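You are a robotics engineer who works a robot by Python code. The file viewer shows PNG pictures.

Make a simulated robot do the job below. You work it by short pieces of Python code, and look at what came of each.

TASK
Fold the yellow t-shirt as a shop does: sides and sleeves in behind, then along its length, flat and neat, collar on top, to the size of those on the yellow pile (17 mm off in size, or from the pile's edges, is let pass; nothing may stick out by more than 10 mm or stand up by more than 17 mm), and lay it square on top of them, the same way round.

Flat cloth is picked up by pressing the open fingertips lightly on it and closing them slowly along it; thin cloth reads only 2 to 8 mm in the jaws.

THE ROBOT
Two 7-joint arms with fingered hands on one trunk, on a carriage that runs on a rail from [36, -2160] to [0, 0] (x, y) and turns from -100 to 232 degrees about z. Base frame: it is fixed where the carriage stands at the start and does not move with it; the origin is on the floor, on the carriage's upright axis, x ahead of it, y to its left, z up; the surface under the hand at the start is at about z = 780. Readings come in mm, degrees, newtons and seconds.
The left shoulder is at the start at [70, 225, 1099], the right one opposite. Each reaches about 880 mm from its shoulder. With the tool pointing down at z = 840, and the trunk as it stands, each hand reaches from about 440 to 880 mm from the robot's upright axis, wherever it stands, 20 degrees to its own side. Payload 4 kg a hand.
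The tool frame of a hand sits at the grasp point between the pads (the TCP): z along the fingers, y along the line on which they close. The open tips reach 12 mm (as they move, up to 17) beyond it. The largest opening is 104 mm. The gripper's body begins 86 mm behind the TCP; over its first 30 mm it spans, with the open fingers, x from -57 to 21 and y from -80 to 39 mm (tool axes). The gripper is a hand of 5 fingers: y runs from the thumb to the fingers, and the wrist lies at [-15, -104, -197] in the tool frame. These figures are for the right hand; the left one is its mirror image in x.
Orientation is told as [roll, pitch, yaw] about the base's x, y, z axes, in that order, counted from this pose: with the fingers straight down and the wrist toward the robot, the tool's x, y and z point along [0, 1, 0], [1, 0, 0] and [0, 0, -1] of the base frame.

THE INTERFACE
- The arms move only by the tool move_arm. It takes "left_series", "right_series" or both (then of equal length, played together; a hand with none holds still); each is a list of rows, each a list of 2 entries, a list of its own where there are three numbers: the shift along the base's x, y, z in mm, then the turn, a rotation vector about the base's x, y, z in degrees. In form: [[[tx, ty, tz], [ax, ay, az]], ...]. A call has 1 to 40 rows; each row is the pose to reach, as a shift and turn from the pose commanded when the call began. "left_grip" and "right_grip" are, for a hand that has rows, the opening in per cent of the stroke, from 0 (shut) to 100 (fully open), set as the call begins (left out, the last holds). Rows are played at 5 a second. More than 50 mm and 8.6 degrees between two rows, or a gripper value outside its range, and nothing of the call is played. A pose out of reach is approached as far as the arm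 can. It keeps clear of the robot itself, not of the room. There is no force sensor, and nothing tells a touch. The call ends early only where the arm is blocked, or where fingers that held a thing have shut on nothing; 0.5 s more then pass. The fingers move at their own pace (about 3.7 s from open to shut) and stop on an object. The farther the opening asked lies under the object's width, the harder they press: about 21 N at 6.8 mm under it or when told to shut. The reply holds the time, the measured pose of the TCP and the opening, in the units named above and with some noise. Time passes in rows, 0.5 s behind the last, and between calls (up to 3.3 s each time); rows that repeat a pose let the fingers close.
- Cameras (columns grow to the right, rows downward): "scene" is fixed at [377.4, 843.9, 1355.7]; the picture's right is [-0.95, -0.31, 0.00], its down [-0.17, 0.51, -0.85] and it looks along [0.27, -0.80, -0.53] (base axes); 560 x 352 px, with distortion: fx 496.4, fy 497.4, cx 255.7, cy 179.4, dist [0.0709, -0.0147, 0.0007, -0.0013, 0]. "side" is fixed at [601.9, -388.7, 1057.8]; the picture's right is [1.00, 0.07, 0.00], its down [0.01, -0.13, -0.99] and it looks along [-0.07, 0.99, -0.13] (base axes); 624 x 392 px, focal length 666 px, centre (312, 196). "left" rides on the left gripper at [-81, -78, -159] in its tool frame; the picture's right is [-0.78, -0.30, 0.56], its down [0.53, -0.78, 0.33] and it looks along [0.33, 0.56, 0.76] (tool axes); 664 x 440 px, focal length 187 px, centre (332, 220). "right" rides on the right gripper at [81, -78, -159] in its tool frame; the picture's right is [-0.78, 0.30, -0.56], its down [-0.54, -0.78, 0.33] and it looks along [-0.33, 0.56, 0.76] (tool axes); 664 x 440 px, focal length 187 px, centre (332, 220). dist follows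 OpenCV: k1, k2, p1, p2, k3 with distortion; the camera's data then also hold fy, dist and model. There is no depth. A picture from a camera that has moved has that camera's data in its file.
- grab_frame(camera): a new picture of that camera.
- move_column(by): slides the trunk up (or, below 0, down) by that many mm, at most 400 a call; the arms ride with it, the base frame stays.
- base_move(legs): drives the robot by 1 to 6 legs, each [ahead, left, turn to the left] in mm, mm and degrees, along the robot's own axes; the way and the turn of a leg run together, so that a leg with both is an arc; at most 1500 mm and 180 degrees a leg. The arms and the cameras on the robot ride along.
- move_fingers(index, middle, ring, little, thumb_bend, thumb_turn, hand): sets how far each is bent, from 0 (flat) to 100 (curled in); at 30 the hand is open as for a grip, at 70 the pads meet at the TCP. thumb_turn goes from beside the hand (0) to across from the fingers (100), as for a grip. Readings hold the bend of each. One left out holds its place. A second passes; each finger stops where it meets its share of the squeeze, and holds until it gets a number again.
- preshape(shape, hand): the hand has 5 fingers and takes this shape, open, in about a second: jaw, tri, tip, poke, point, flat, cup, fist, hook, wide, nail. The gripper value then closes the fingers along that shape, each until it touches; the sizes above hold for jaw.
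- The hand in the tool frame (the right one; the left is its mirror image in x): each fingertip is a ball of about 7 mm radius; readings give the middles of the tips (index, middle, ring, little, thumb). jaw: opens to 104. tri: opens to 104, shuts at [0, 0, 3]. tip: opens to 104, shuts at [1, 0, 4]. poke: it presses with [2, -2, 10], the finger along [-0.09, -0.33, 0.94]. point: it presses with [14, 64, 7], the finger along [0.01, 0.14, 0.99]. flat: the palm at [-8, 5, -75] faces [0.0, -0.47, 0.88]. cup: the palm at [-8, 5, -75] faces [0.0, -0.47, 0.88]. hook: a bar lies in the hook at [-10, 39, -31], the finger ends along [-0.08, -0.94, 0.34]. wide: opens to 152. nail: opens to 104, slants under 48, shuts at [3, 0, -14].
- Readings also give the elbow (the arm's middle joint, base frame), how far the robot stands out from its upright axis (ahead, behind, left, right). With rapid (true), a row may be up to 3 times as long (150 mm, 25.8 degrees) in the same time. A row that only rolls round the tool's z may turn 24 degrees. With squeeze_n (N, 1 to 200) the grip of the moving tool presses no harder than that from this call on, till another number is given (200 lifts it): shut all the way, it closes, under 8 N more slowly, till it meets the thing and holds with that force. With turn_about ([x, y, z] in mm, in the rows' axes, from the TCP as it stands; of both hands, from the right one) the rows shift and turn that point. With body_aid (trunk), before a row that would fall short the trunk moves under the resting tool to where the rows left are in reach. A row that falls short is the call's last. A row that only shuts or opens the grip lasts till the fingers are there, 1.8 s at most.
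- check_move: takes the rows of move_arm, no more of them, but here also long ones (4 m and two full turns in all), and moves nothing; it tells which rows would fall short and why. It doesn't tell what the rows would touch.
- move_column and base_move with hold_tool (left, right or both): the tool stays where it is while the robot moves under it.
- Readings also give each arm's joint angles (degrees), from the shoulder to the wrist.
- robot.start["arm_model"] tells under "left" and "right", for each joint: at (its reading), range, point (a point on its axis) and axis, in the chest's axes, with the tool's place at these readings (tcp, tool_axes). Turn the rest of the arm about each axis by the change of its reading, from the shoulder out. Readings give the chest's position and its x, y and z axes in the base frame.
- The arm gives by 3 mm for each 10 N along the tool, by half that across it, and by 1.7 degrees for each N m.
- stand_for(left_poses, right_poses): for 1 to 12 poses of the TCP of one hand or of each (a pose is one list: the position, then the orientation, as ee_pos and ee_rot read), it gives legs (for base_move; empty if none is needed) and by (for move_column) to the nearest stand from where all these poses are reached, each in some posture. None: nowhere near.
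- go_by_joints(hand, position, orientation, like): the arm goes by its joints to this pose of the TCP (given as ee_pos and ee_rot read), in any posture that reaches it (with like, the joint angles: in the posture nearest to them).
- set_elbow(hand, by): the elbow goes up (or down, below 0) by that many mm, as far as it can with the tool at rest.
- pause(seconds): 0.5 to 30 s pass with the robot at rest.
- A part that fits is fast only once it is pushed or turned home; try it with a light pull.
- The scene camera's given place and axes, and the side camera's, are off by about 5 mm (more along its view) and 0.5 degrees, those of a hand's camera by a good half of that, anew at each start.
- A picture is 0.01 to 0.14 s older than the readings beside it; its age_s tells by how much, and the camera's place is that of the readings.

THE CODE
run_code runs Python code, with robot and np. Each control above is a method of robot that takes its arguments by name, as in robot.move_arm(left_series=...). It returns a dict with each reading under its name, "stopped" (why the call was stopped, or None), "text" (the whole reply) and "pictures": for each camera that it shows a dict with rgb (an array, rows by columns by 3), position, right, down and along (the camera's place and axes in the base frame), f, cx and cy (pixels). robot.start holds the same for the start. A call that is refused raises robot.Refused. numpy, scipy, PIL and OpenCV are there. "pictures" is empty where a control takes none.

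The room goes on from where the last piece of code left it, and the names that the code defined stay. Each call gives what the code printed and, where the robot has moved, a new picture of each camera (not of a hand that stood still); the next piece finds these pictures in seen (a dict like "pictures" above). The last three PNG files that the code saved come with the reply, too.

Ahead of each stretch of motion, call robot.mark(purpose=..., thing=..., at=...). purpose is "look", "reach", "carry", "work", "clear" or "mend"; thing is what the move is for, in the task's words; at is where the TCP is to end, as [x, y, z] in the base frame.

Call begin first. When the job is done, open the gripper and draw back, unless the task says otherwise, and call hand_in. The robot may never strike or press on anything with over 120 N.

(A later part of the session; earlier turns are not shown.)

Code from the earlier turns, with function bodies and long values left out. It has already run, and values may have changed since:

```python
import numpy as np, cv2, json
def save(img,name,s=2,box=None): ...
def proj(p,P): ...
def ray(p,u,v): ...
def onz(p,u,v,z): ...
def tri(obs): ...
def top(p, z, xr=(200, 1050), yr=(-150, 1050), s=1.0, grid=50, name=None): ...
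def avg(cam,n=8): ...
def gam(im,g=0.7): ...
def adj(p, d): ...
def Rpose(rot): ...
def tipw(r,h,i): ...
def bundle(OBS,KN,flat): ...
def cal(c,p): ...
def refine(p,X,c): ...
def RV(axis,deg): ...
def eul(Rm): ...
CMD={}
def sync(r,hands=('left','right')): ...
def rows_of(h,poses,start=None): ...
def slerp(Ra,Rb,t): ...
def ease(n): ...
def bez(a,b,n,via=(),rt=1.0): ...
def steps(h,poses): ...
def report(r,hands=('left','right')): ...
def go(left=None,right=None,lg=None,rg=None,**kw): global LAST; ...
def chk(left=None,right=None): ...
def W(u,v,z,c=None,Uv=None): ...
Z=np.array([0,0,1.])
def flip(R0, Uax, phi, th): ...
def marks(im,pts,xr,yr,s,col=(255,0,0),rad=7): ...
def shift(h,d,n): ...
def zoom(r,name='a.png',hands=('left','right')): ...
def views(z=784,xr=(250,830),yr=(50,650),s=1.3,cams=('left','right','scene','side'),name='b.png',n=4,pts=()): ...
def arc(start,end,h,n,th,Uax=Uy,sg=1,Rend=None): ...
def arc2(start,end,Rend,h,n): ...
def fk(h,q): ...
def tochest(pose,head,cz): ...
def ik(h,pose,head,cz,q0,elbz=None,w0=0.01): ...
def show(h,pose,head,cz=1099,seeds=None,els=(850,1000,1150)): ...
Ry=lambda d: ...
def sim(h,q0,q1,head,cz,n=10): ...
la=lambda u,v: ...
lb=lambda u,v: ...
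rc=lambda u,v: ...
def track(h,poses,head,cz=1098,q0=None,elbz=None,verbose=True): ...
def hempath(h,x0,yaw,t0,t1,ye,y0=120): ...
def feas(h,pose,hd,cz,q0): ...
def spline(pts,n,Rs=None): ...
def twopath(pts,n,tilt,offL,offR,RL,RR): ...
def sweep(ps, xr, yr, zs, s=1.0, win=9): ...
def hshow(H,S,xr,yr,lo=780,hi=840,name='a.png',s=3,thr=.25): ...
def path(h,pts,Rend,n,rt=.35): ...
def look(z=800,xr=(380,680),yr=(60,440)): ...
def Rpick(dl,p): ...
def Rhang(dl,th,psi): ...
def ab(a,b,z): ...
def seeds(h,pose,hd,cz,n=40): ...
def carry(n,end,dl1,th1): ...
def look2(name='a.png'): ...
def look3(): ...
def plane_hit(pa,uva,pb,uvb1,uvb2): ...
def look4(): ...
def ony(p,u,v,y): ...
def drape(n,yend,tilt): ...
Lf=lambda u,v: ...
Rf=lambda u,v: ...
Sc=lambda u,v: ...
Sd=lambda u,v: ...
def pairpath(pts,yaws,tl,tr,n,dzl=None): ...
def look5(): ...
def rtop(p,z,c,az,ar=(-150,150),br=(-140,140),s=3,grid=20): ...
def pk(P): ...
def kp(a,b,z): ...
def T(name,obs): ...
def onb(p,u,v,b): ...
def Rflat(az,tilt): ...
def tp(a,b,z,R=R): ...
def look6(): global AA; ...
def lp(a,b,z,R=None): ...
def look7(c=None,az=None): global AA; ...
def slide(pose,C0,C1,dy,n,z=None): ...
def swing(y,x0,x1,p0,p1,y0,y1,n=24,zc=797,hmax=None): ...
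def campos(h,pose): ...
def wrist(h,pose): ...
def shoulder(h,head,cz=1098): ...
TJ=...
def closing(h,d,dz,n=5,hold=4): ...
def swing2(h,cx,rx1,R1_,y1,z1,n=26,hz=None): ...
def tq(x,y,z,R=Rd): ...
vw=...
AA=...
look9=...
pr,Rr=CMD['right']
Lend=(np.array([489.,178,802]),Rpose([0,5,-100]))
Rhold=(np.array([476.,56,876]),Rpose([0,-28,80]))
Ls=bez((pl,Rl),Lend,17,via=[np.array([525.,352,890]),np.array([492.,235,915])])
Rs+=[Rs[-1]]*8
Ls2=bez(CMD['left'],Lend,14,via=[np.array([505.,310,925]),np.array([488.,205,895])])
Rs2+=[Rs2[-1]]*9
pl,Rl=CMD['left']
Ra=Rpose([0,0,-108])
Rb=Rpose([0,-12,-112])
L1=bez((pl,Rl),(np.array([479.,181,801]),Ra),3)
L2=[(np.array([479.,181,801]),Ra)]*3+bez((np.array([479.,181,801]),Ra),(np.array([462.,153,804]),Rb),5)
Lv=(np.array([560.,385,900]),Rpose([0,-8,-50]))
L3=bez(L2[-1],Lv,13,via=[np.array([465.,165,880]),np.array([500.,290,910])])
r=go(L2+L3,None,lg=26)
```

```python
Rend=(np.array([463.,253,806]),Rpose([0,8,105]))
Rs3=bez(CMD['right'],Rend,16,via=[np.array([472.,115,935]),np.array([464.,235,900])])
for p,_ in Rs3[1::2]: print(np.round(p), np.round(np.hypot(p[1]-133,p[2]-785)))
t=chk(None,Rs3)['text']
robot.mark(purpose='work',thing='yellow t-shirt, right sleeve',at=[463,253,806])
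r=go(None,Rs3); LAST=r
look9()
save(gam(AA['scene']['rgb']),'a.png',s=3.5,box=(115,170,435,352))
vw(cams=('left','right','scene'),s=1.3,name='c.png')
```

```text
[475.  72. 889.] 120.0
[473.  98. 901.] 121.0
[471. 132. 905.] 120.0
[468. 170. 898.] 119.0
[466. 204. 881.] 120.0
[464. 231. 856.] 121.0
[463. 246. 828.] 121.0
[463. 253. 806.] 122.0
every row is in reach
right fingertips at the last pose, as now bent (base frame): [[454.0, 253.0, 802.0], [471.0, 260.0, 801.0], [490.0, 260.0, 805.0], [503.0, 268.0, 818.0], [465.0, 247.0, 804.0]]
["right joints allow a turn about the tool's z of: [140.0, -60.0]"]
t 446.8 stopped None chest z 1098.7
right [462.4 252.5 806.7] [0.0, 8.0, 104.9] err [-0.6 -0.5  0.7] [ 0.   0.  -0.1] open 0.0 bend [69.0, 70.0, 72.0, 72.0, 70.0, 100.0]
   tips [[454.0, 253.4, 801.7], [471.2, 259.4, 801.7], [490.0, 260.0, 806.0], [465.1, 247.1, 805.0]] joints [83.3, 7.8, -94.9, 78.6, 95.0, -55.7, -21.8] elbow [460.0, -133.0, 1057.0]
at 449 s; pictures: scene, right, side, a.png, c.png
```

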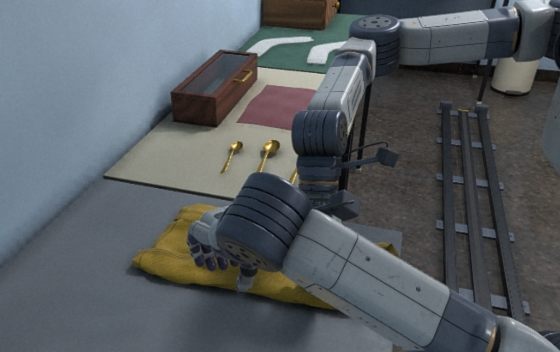

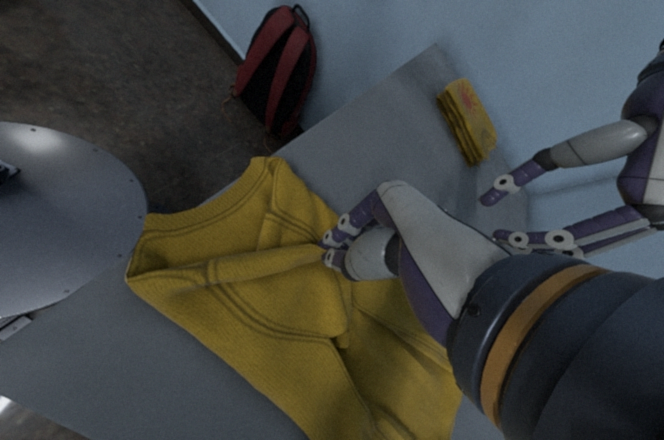

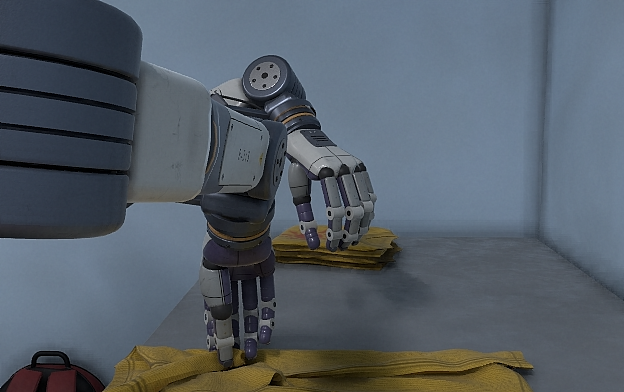

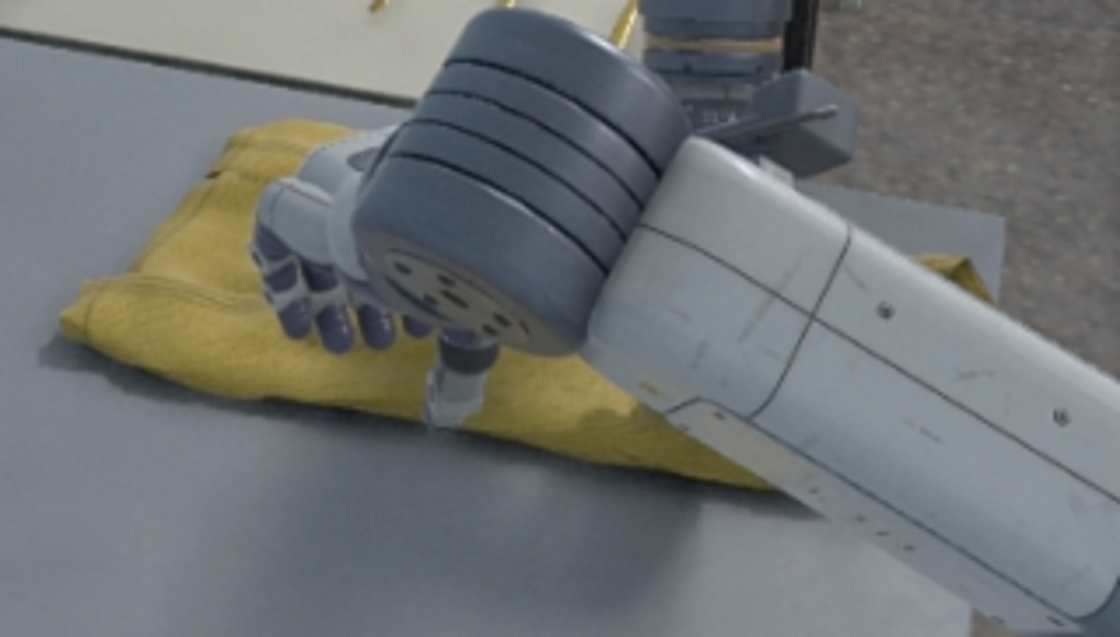

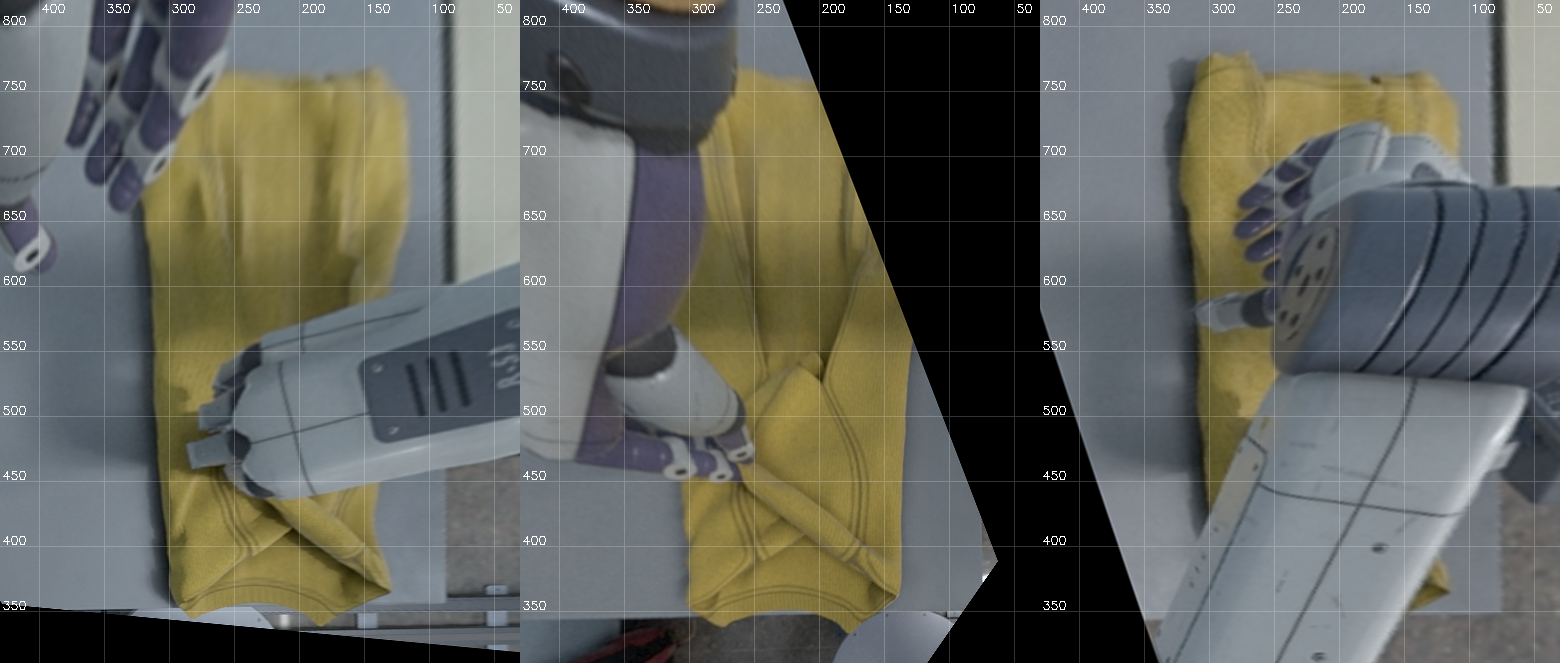

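```python
pr,Rr=CMD['right']
Ra=Rpose([0,0,110]); Rb=Rpose([0,-12,114])
P1=np.array([463.,243,803.5])
r=go(None,bez((pr,Rr),(P1,Ra),3))
R2=[(P1,Ra)]*3+bez((P1,Ra),(P1+np.array([-16,27,3.]),Rb),5)
Rv=(np.array([660.,110,905]),Rpose([0,-3,45]))
R3=bez(R2[-1],Rv,15,via=[np.array([450.,262,885]),np.array([560.,160,915])])
Lv=(np.array([640.,380,905]),Rpose([0,-12,-30]))
L3=[CMD['left']]*8+bez(CMD['left'],Lv,15)
t=chk(L3,R2+R3)['text']
r=go(L3,R2+R3,rg=26); LAST=r
look9()
save(gam(AA['scene']['rgb']),'a.png',s=3.5,box=(115,170,435,352))
vw(cams=('left','right','scene'),s=1.3,name='c.png')
```

```text
["right joints allow a turn about the tool's z of: [180.0, -80.0]"]
t 450.6 stopped None chest z 1098.7
right [463.3 242.3 803.4] [-0.1, 0.1, 110.0] err [ 0.3 -0.7 -0.1] [-0.1 -0.1  0. ] open 0.0 bend [69.0, 70.0, 72.0, 72.0, 70.0, 100.0]
   tips [[454.6, 243.1, 798.9], [471.3, 250.5, 799.1], [490.1, 252.4, 802.7], [466.5, 238.6, 799.7]] joints [78.6, 13.1, -90.7, 81.1, 98.6, -52.6, -33.1] elbow [460.0, -165.0, 1032.0]
every row is in reach
left fingertips at the last pose, as now bent (base frame): [[655.0, 364.0, 905.0], [663.0, 379.0, 905.0], [671.0, 393.0, 909.0], [678.0, 407.0, 922.0], [621.0, 390.0, 898.0]]
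right fingertips at the last pose, as now bent (base frame): [[656.0, 118.0, 901.0], [671.0, 107.0, 901.0], [680.0, 90.0, 904.0], [691.0, 81.0, 917.0], [658.0, 105.0, 902.0]]
["left joints allow a turn about the tool's z of: [50.0, -160.0]", "right joints allow a turn about the tool's z of: [140.0, -90.0]"]
t 456.4 stopped None chest z 1101.5
left [640.  380.4 905.5] [0.0, -12.0, -30.0] err [0.  0.4 0.5] [-0. -0.  0.] open 27.8 bend [59.0, 59.0, 60.0, 60.0, 60.0, 100.0]
   tips [[656.2, 364.7, 906.2], [664.2, 378.5, 905.4], [671.1, 393.4, 909.3], [621.3, 390.9, 898.7]] joints [59.5, 29.2, -32.9, 69.4, 69.8, -69.5, -27.8] elbow [224.0, 458.0, 963.0]
right [659.7 110.5 905. ] [0.0, -3.1, 45.1] err [-0.3  0.5  0. ] [ 0.1 -0.1  0.1] open 26.4 bend [60.0, 60.0, 60.0, 60.0, 60.0, 100.0]
   tips [[669.7, 129.2, 901.9], [682.1, 117.7, 902.6], [693.8, 105.9, 905.7], [643.9, 95.3, 899.5]] joints [93.1, 31.9, -95.4, 86.2, 72.5, -50.8, 32.5] elbow [460.0, -274.0, 1116.0]
at 456 s; pictures: scene, right, left, side, a.png, c.png
```

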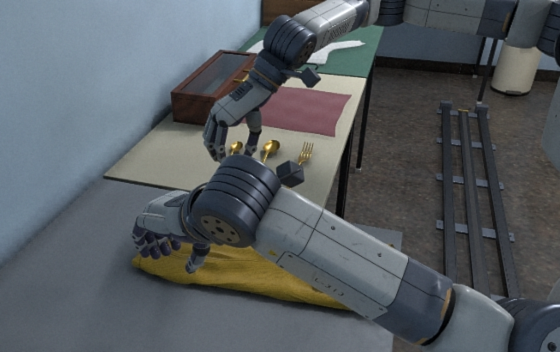

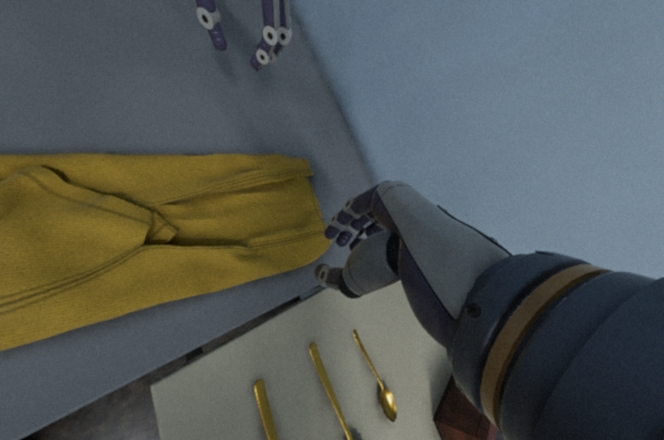

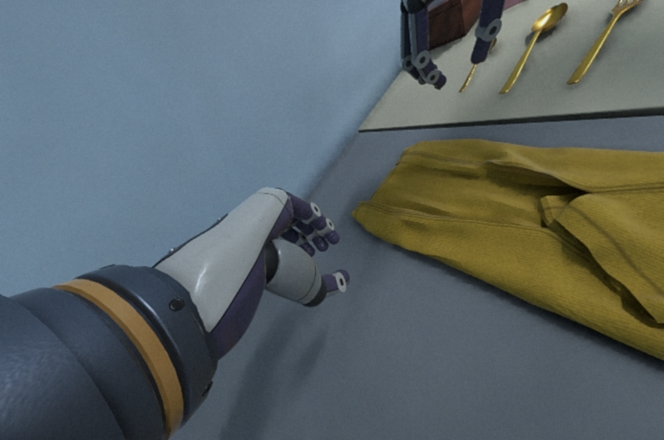

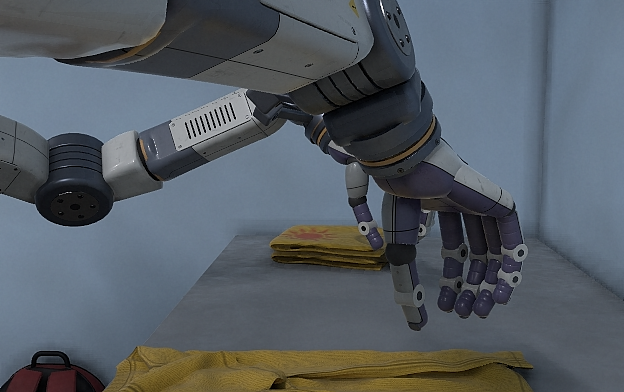

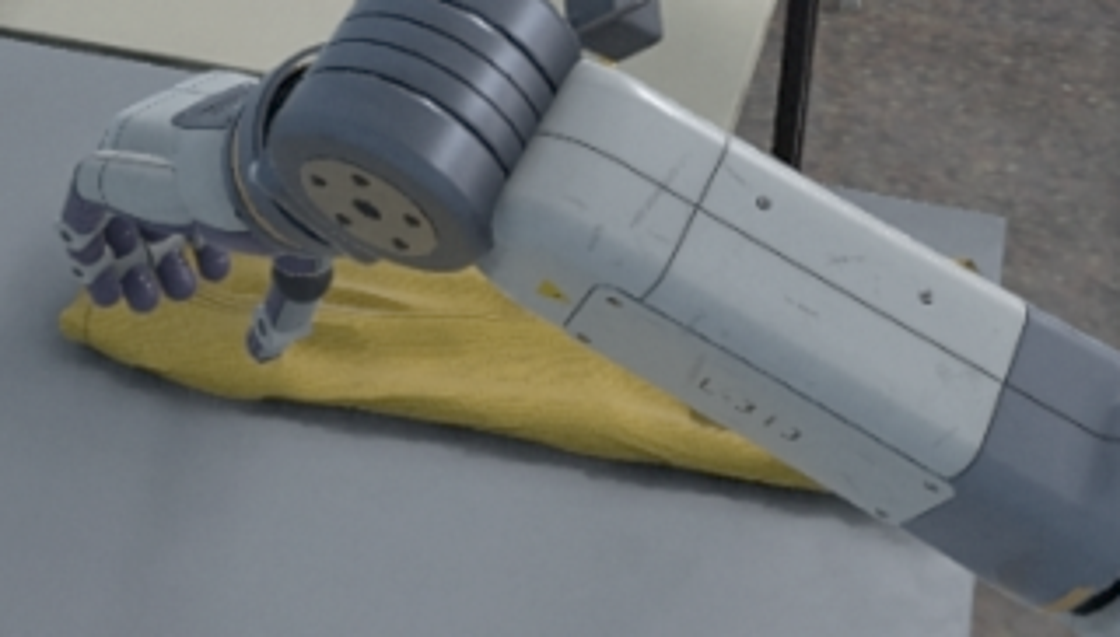

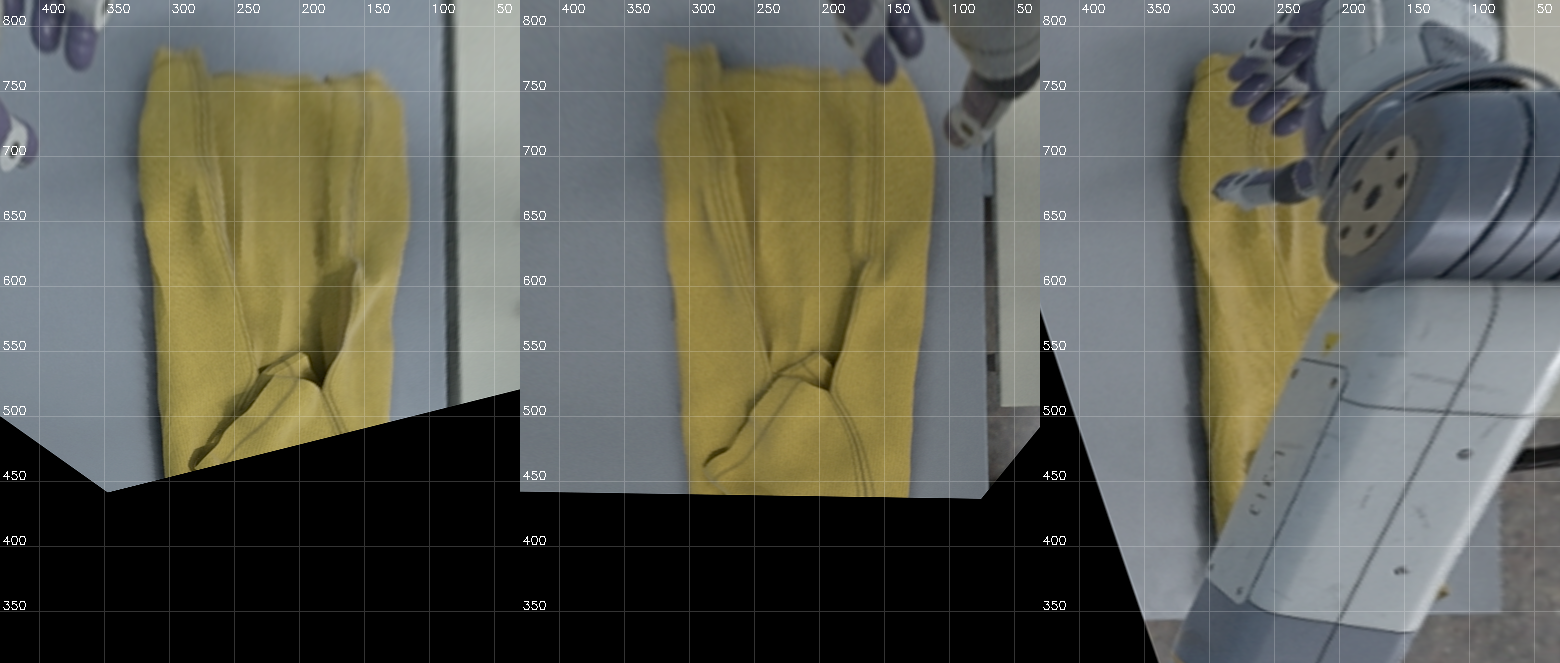

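```python
RLf=Rpose([10,0,-60]); RRf=Rpose([0,0,70])
Lq=(np.array([692.,289,808]),RLf); Rq=(np.array([692.,143,806]),RRf)
print(np.round(wrist('left',Lq)),np.round((TJ['left']@RLf.T),1))
L1=bez(CMD['left'],Lq,10,via=[np.array([690.,295,860])],rt=0.9); R1=bez(CMD['right'],Rq,10,via=[np.array([690.,140,860])],rt=0.9)
L1+=[(np.array([692.,289,z]),RLf) for z in (801,797,795.5)]; R1+=[(np.array([692.,143,z]),RRf) for z in (799,794.5,793)]
t=chk(L1,R1)['text']
if 'every row is in reach' in t:
    robot.mark(purpose='reach',thing='yellow t-shirt, side flaps',at=[692,289,795])
    r=go(L1,R1); LAST=r
    look9()
```

```text
[ 623.  369. 1005.] [[  6.5 -21.7  -5. ]
 [ 21.  -13.3  -2. ]
 [ 35.4  -6.1   4.9]
 [-11.5  21.1  -3.4]]
every row is in reach
left fingertips at the last pose, as now bent (base frame): [[697.0, 268.0, 791.0], [712.0, 276.0, 794.0], [725.0, 284.0, 800.0], [738.0, 289.0, 815.0], [681.0, 308.0, 793.0]]
right fingertips at the last pose, as now bent (base frame): [[693.0, 164.0, 789.0], [709.0, 158.0, 789.0], [724.0, 153.0, 793.0], [740.0, 150.0, 805.0], [684.0, 122.0, 790.0]]
["left joints allow a turn about the tool's z of: [10.0, -150.0]", "right joints allow a turn about the tool's z of: [120.0, -30.0]"]
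t 459.5 stopped None chest z 1098.1
left [691.9 288.3 797.5] [10.1, -0.2, -59.9] err [-0.1 -0.7  2. ] [-0.1 -0.2  0.1] open 27.6 bend [60.0, 59.0, 60.0, 60.0, 60.0, 100.0]
   tips [[698.6, 267.3, 792.8], [712.3, 275.4, 794.9], [725.2, 283.6, 801.8], [682.1, 306.8, 794.7]] joints [67.3, 8.9, -42.0, 37.0, 70.5, -69.0, -67.2] elbow [302.0, 359.0, 981.0]
right [691.4 143.2 794.9] [0.0, 0.1, 69.7] err [-0.6  0.2  1.9] [-0.1  0.  -0.3] open 26.4 bend [60.0, 60.0, 60.0, 60.0, 60.0, 100.0]
   tips [[692.6, 164.2, 790.7], [708.7, 158.9, 791.4], [724.3, 153.2, 794.5], [683.2, 122.5, 790.6]] joints [79.5, 19.1, -89.5, 56.1, 97.0, -47.1, -22.9] elbow [463.0, -200.0, 1039.0]
at 460 s; pictures: scene, right, left, side, c.png
```

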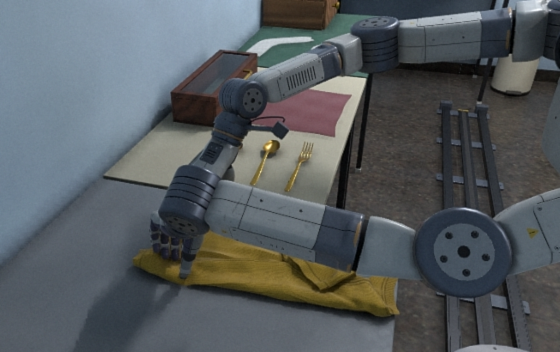

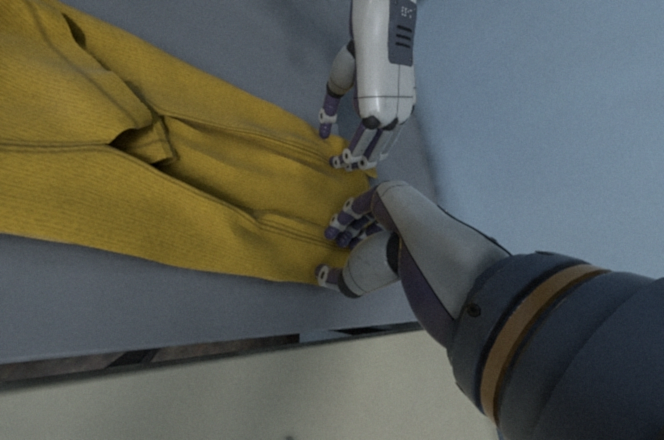

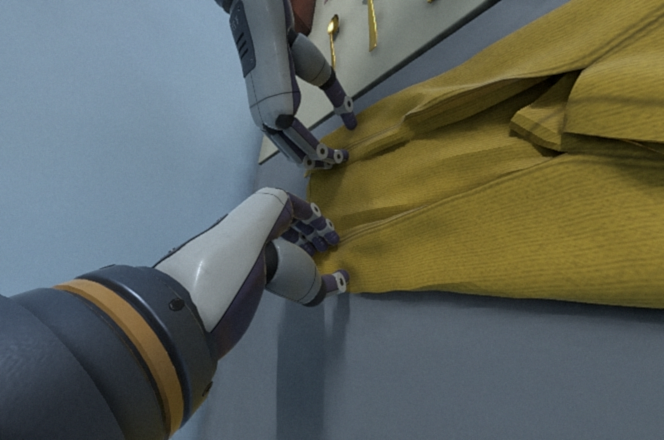

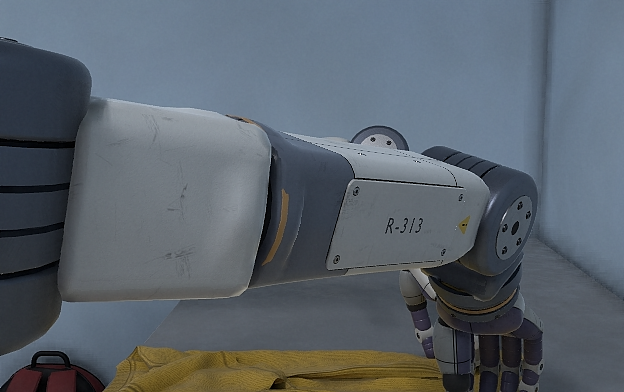

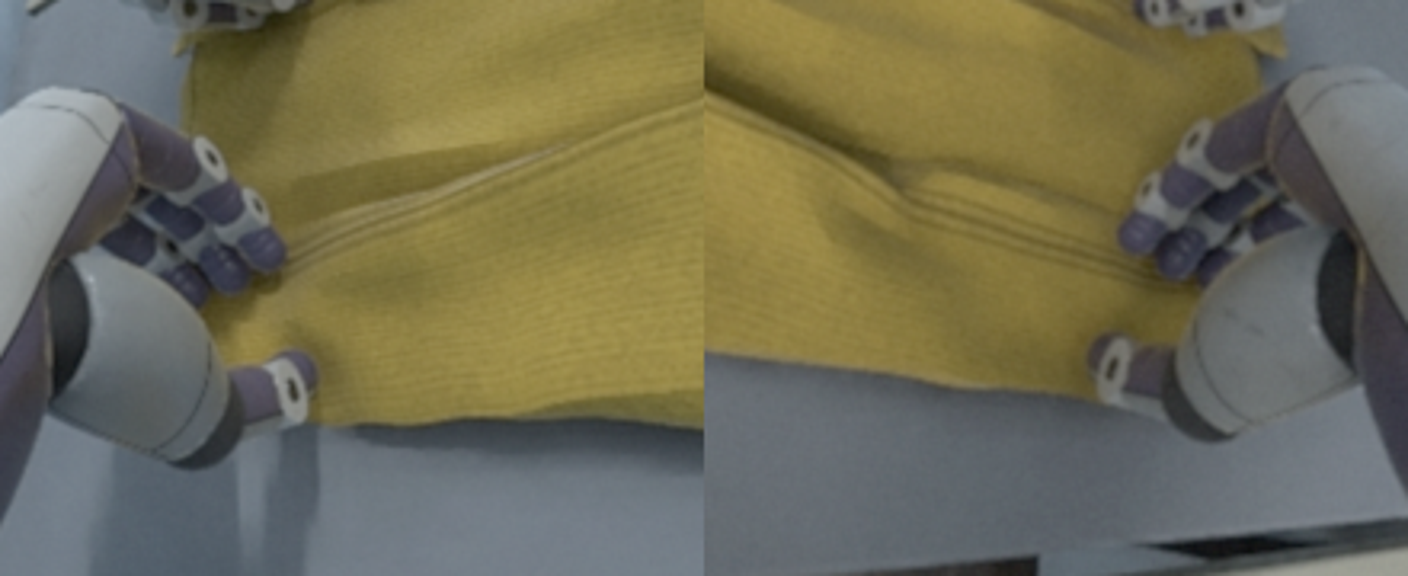

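```python
pl,Rl=CMD['left']; pr,Rr=CMD['right']
L1=[(pl+Z*1.3,Rl)]*8+[(pl+Z*z,Rl) for z in (5,10,15)]; R1=[(pr+Z*1.2,Rr)]*8+[(pr+Z*z,Rr) for z in (5,10,15)]
r=go(L1,R1,lg=0,rg=0); LAST=r
look9()
save(gam(AA['scene']['rgb']),'a.png',s=3.5,box=(115,170,435,352))
```

```text
["left joints allow a turn about the tool's z of: [10.0, -150.0]", "right joints allow a turn about the tool's z of: [120.0, -30.0]"]
t 462.1 stopped None chest z 1098.1
left [691.  289.  810.4] [10.0, -0.1, -59.9] err [-1.   0.  -0.1] [-0.1 -0.1  0.1] open 0.0 bend [70.0, 71.0, 72.0, 72.0, 70.0, 100.0]
   tips [[688.4, 284.0, 805.4], [702.6, 293.4, 808.1], [714.1, 302.0, 814.6], [688.9, 297.4, 807.3]] joints [67.9, 9.5, -41.9, 38.8, 70.2, -70.4, -65.6] elbow [302.0, 362.0, 985.0]
right [691.3 142.8 808. ] [0.0, 0.2, 69.7] err [-0.7 -0.2  0. ] [-0.2  0.1 -0.3] open 0.0 bend [70.0, 70.0, 72.0, 72.0, 70.0, 100.0]
   tips [[685.1, 147.5, 804.0], [704.1, 143.3, 802.6], [716.8, 132.9, 806.8], [691.5, 137.6, 804.0]] joints [80.6, 19.6, -89.1, 57.2, 96.8, -48.4, -21.9] elbow [464.0, -203.0, 1045.0]
at 462 s; pictures: scene, right, left, side, c.png, a.png
```

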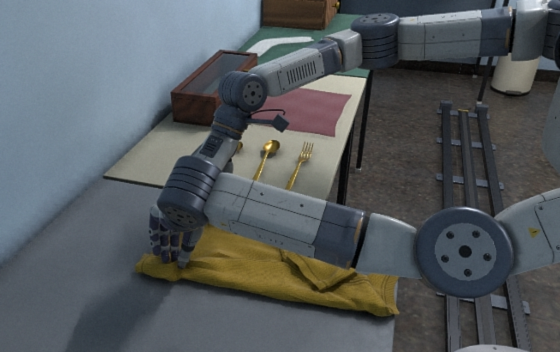

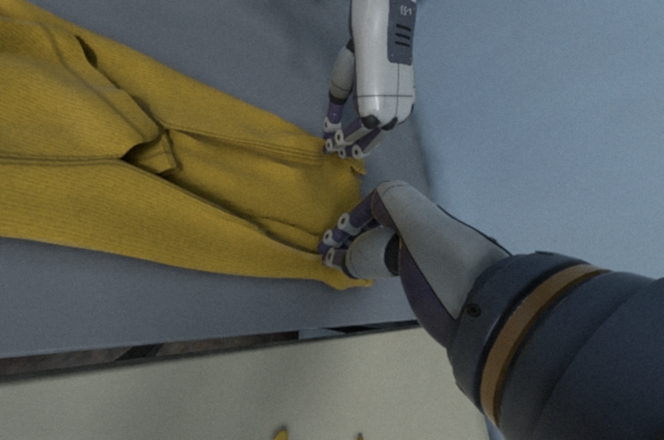

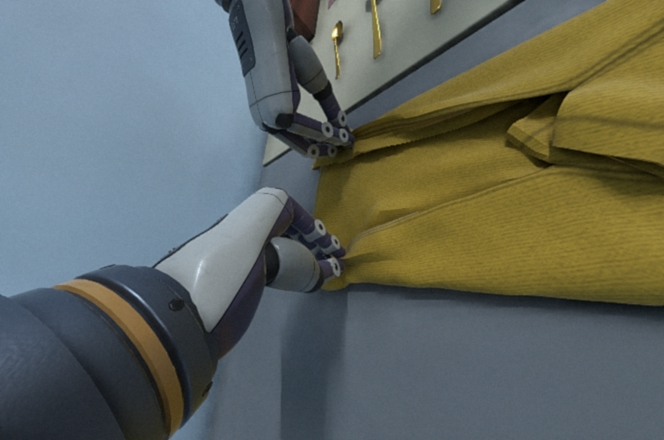

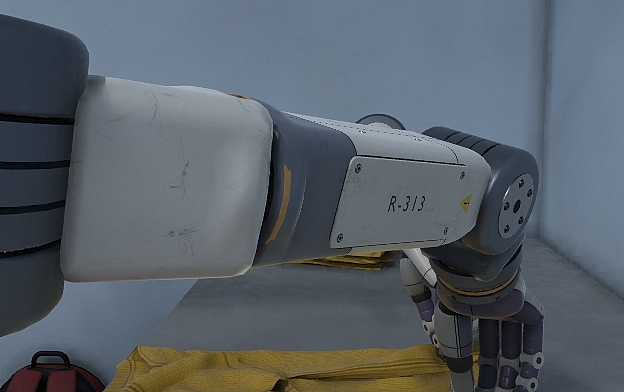

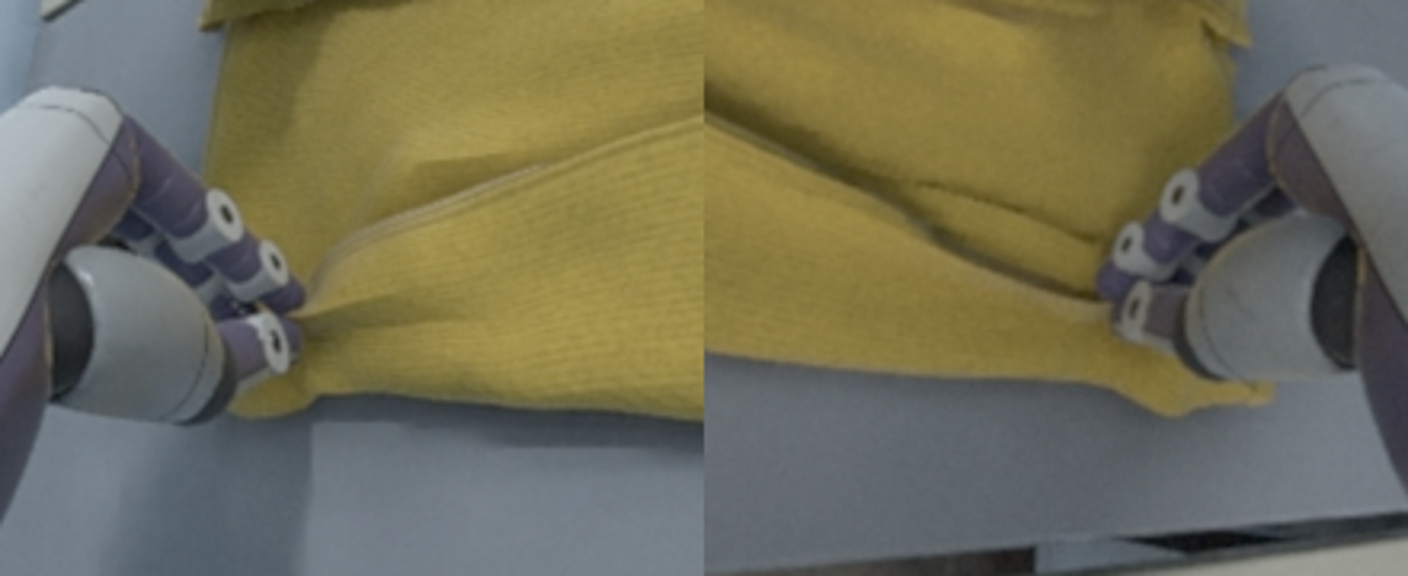

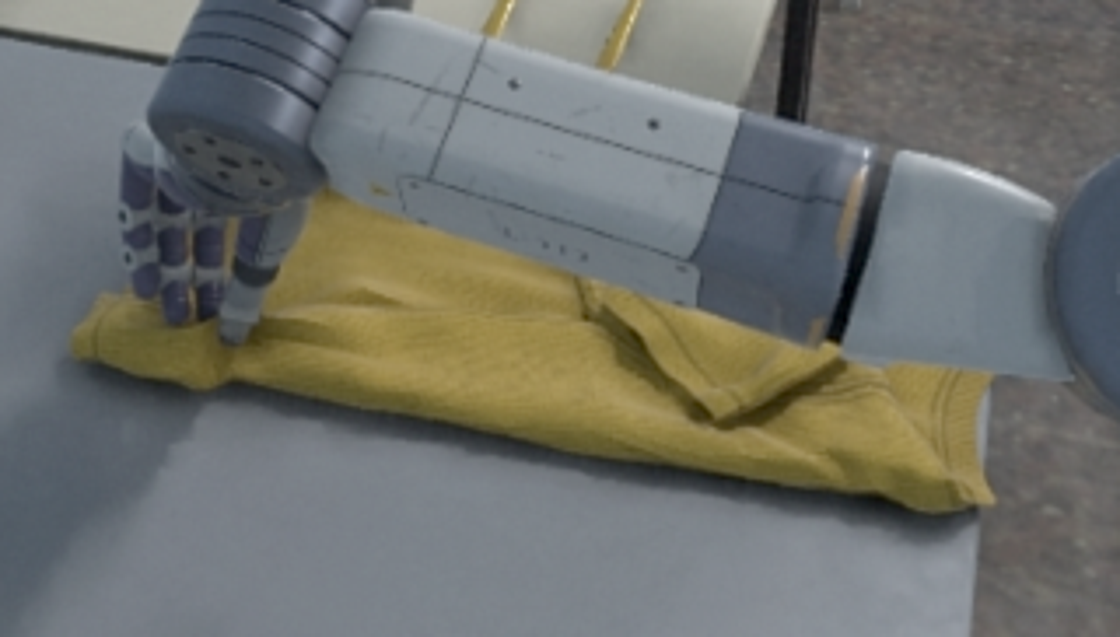

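```python
Le=(np.array([695.,256,802]),Rpose([6,-20,-62])); Re=(np.array([695.,175,800]),Rpose([0,-22,76]))
L1=bez(CMD['left'],Le,8,via=[np.array([694.,265,815])],rt=0.8); R1=bez(CMD['right'],Re,8,via=[np.array([694.,167,813])],rt=0.8)
t=chk(L1,R1)['text']
if 'every row is in reach' in t:
    robot.mark(purpose='work',thing='yellow t-shirt, side flaps',at=[695,256,802])
    r=go(L1,R1); LAST=r
    look9()
    save(gam(AA['scene']['rgb']),'a.png',s=3.5,box=(115,170,435,352))
    vw(cams=('left','right','scene'),s=1.3,name='b.png',z=786)
```

```text
every row is in reach
left fingertips at the last pose, as now bent (base frame): [[692.0, 249.0, 799.0], [706.0, 259.0, 800.0], [718.0, 269.0, 805.0], [729.0, 278.0, 818.0], [693.0, 264.0, 796.0]]
right fingertips at the last pose, as now bent (base frame): [[689.0, 180.0, 797.0], [708.0, 178.0, 797.0], [722.0, 169.0, 799.0], [736.0, 161.0, 812.0], [696.0, 171.0, 795.0]]
["left joints allow a turn about the tool's z of: [10.0, -170.0]", "right joints allow a turn about the tool's z of: [10.0, -30.0]"]
t 464.2 stopped None chest z 1098.1
left [694.8 255.9 802.7] [6.2, -20.0, -62.1] err [-0.2 -0.1  0.7] [ 0.1 -0.2 -0. ] open 0.0 bend [70.0, 71.0, 72.0, 72.0, 70.0, 100.0]
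   tips [[692.3, 249.6, 799.3], [706.9, 259.0, 800.5], [718.1, 268.9, 805.1], [693.6, 262.8, 796.8]] joints [62.7, 8.0, -30.0, 33.9, 83.5, -68.3, -79.5] elbow [294.0, 354.0, 959.0]
right [694.8 174.8 800.7] [0.0, -22.0, 76.0] err [-0.2 -0.2  0.7] [0. 0. 0.] open 0.0 bend [71.0, 70.0, 72.0, 72.0, 70.0, 100.0]
   tips [[688.9, 179.5, 797.0], [707.8, 178.3, 797.5], [721.3, 168.3, 799.4], [695.7, 170.3, 794.6]] joints [67.0, 22.0, -72.8, 57.8, 108.2, -36.5, -49.1] elbow [446.0, -223.0, 978.0]
at 464 s; pictures: scene, right, left, side, c.png, a.png, b.png
```

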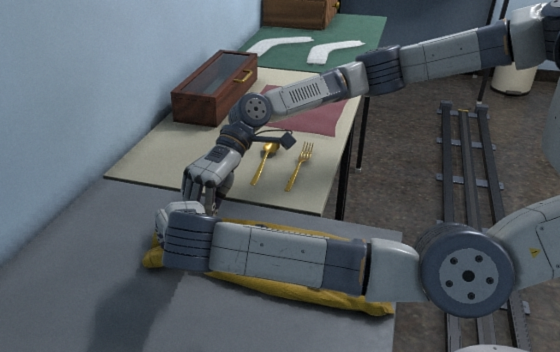

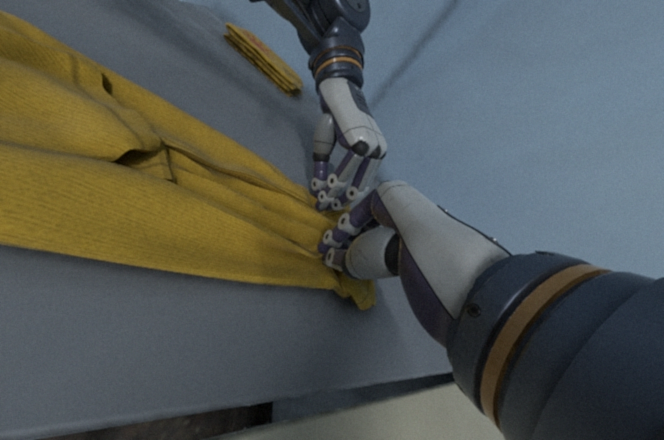

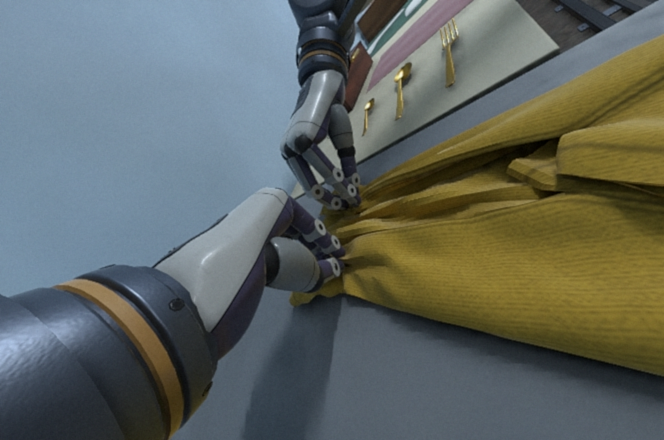

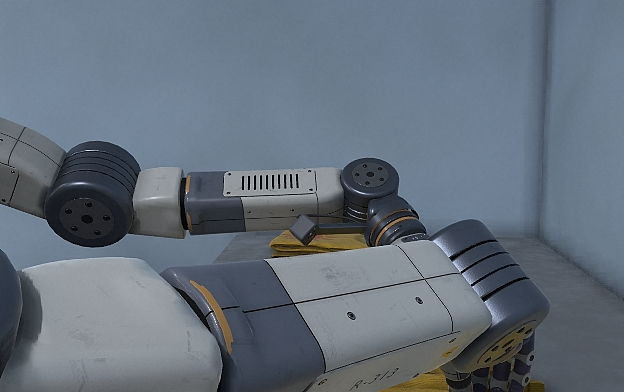

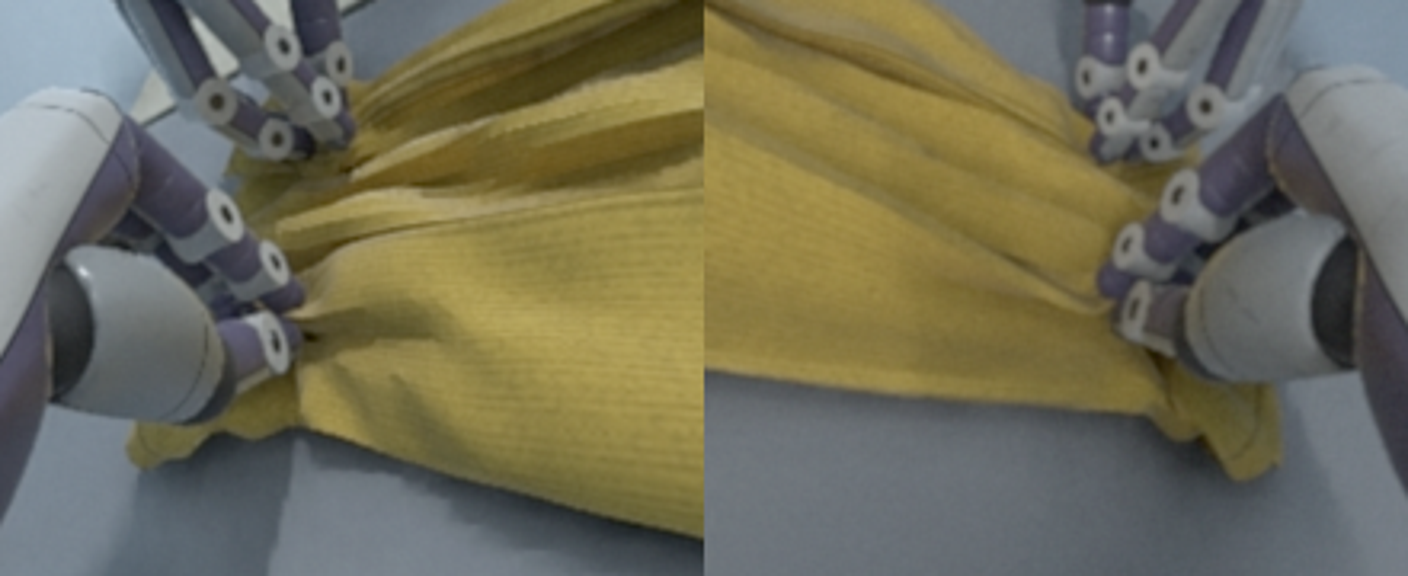

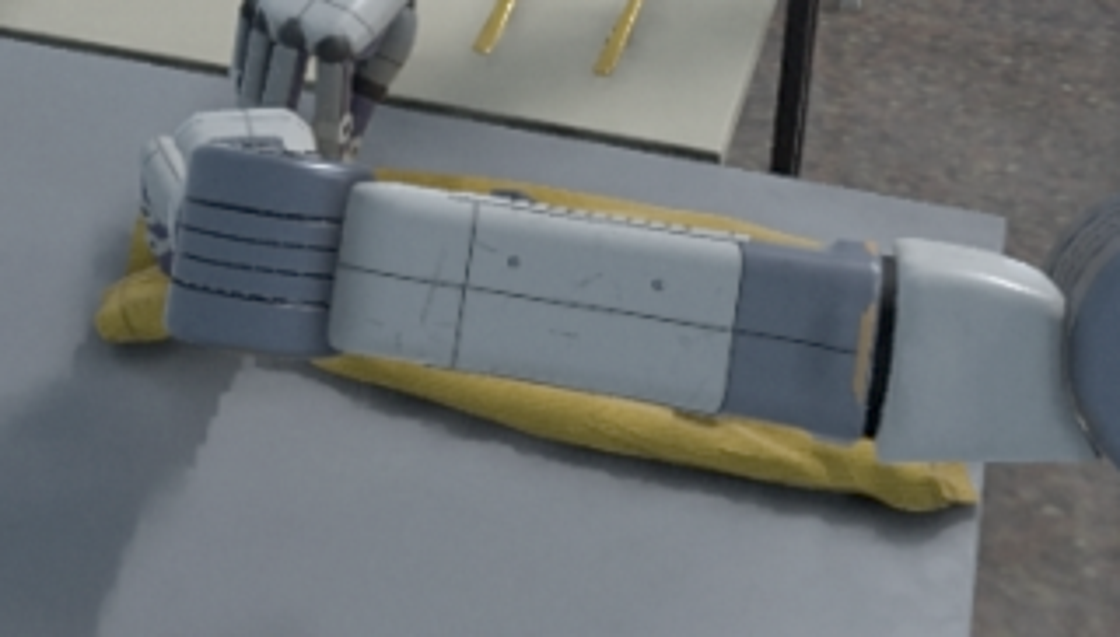

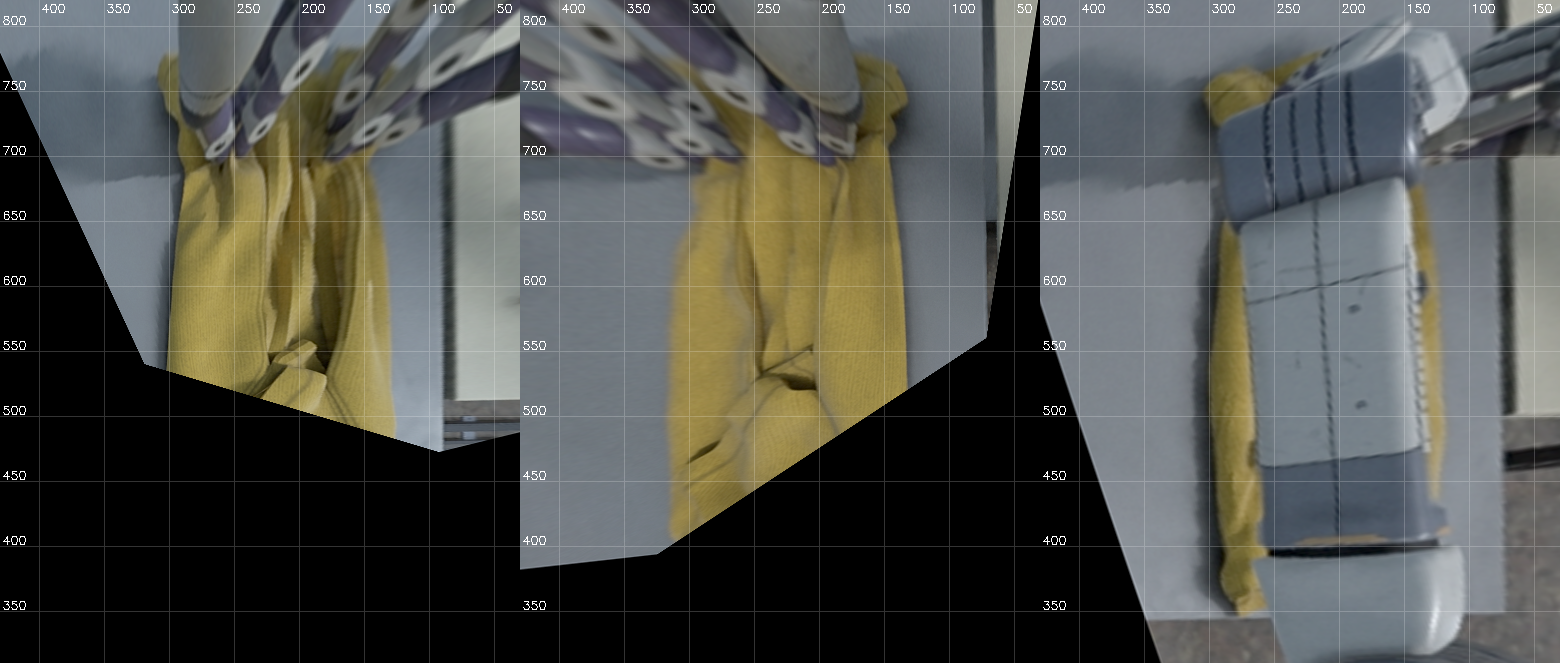

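```python
Le=(np.array([694.,302,826]),Rpose([8,-10,-62])); Re=(np.array([694.,132,824]),Rpose([0,-10,74]))
L1=bez(CMD['left'],Le,8,via=[np.array([695.,280,812])]); R1=bez(CMD['right'],Re,8,via=[np.array([695.,152,810])])
t=chk(L1,R1)['text']
if 'every row is in reach' in t:
    robot.mark(purpose='mend',thing='yellow t-shirt, side flaps',at=[694,302,826])
    r=go(L1,R1); LAST=r
    look9()
    save(gam(AA['scene']['rgb']),'a.png',s=5,box=(115,200,315,320))
    vw(cams=('left','right','scene'),s=1.3,name='b.png',z=786)
```

```text
every row is in reach
left fingertips at the last pose, as now bent (base frame): [[690.0, 296.0, 822.0], [705.0, 305.0, 824.0], [717.0, 315.0, 830.0], [728.0, 322.0, 844.0], [692.0, 310.0, 822.0]]
right fingertips at the last pose, as now bent (base frame): [[688.0, 135.0, 820.0], [707.0, 134.0, 820.0], [721.0, 124.0, 823.0], [735.0, 119.0, 836.0], [694.0, 126.0, 819.0]]
["left joints allow a turn about the tool's z of: [10.0, -160.0]", "right joints allow a turn about the tool's z of: [150.0, -40.0]"]
t 466.2 stopped None chest z 1099.1
left [693.6 302.5 826.9] [8.0, -10.1, -62.1] err [-0.4  0.5  0.9] [-0.1 -0.  -0.1] open 0.0 bend [70.0, 71.0, 72.0, 72.0, 70.0, 100.0]
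   tips [[691.0, 296.8, 822.7], [705.5, 306.0, 824.6], [717.0, 315.2, 830.1], [692.0, 310.3, 822.3]] joints [68.6, 10.0, -34.3, 32.3, 77.9, -72.2, -76.1] elbow [302.0, 368.0, 991.0]
right [693.8 131.8 824.1] [0.1, -9.9, 74.1] err [-0.2 -0.2  0.1] [-0.1  0.1  0.1] open 0.0 bend [71.0, 70.0, 72.0, 72.0, 70.0, 100.0]
   tips [[687.8, 135.9, 819.8], [706.7, 134.1, 819.6], [720.0, 124.1, 822.8], [694.3, 126.2, 819.0]] joints [76.3, 26.0, -82.1, 62.5, 102.2, -43.8, -33.4] elbow [458.0, -242.0, 1027.0]
at 466 s; pictures: scene, right, left, side, c.png, a.png, b.png
```

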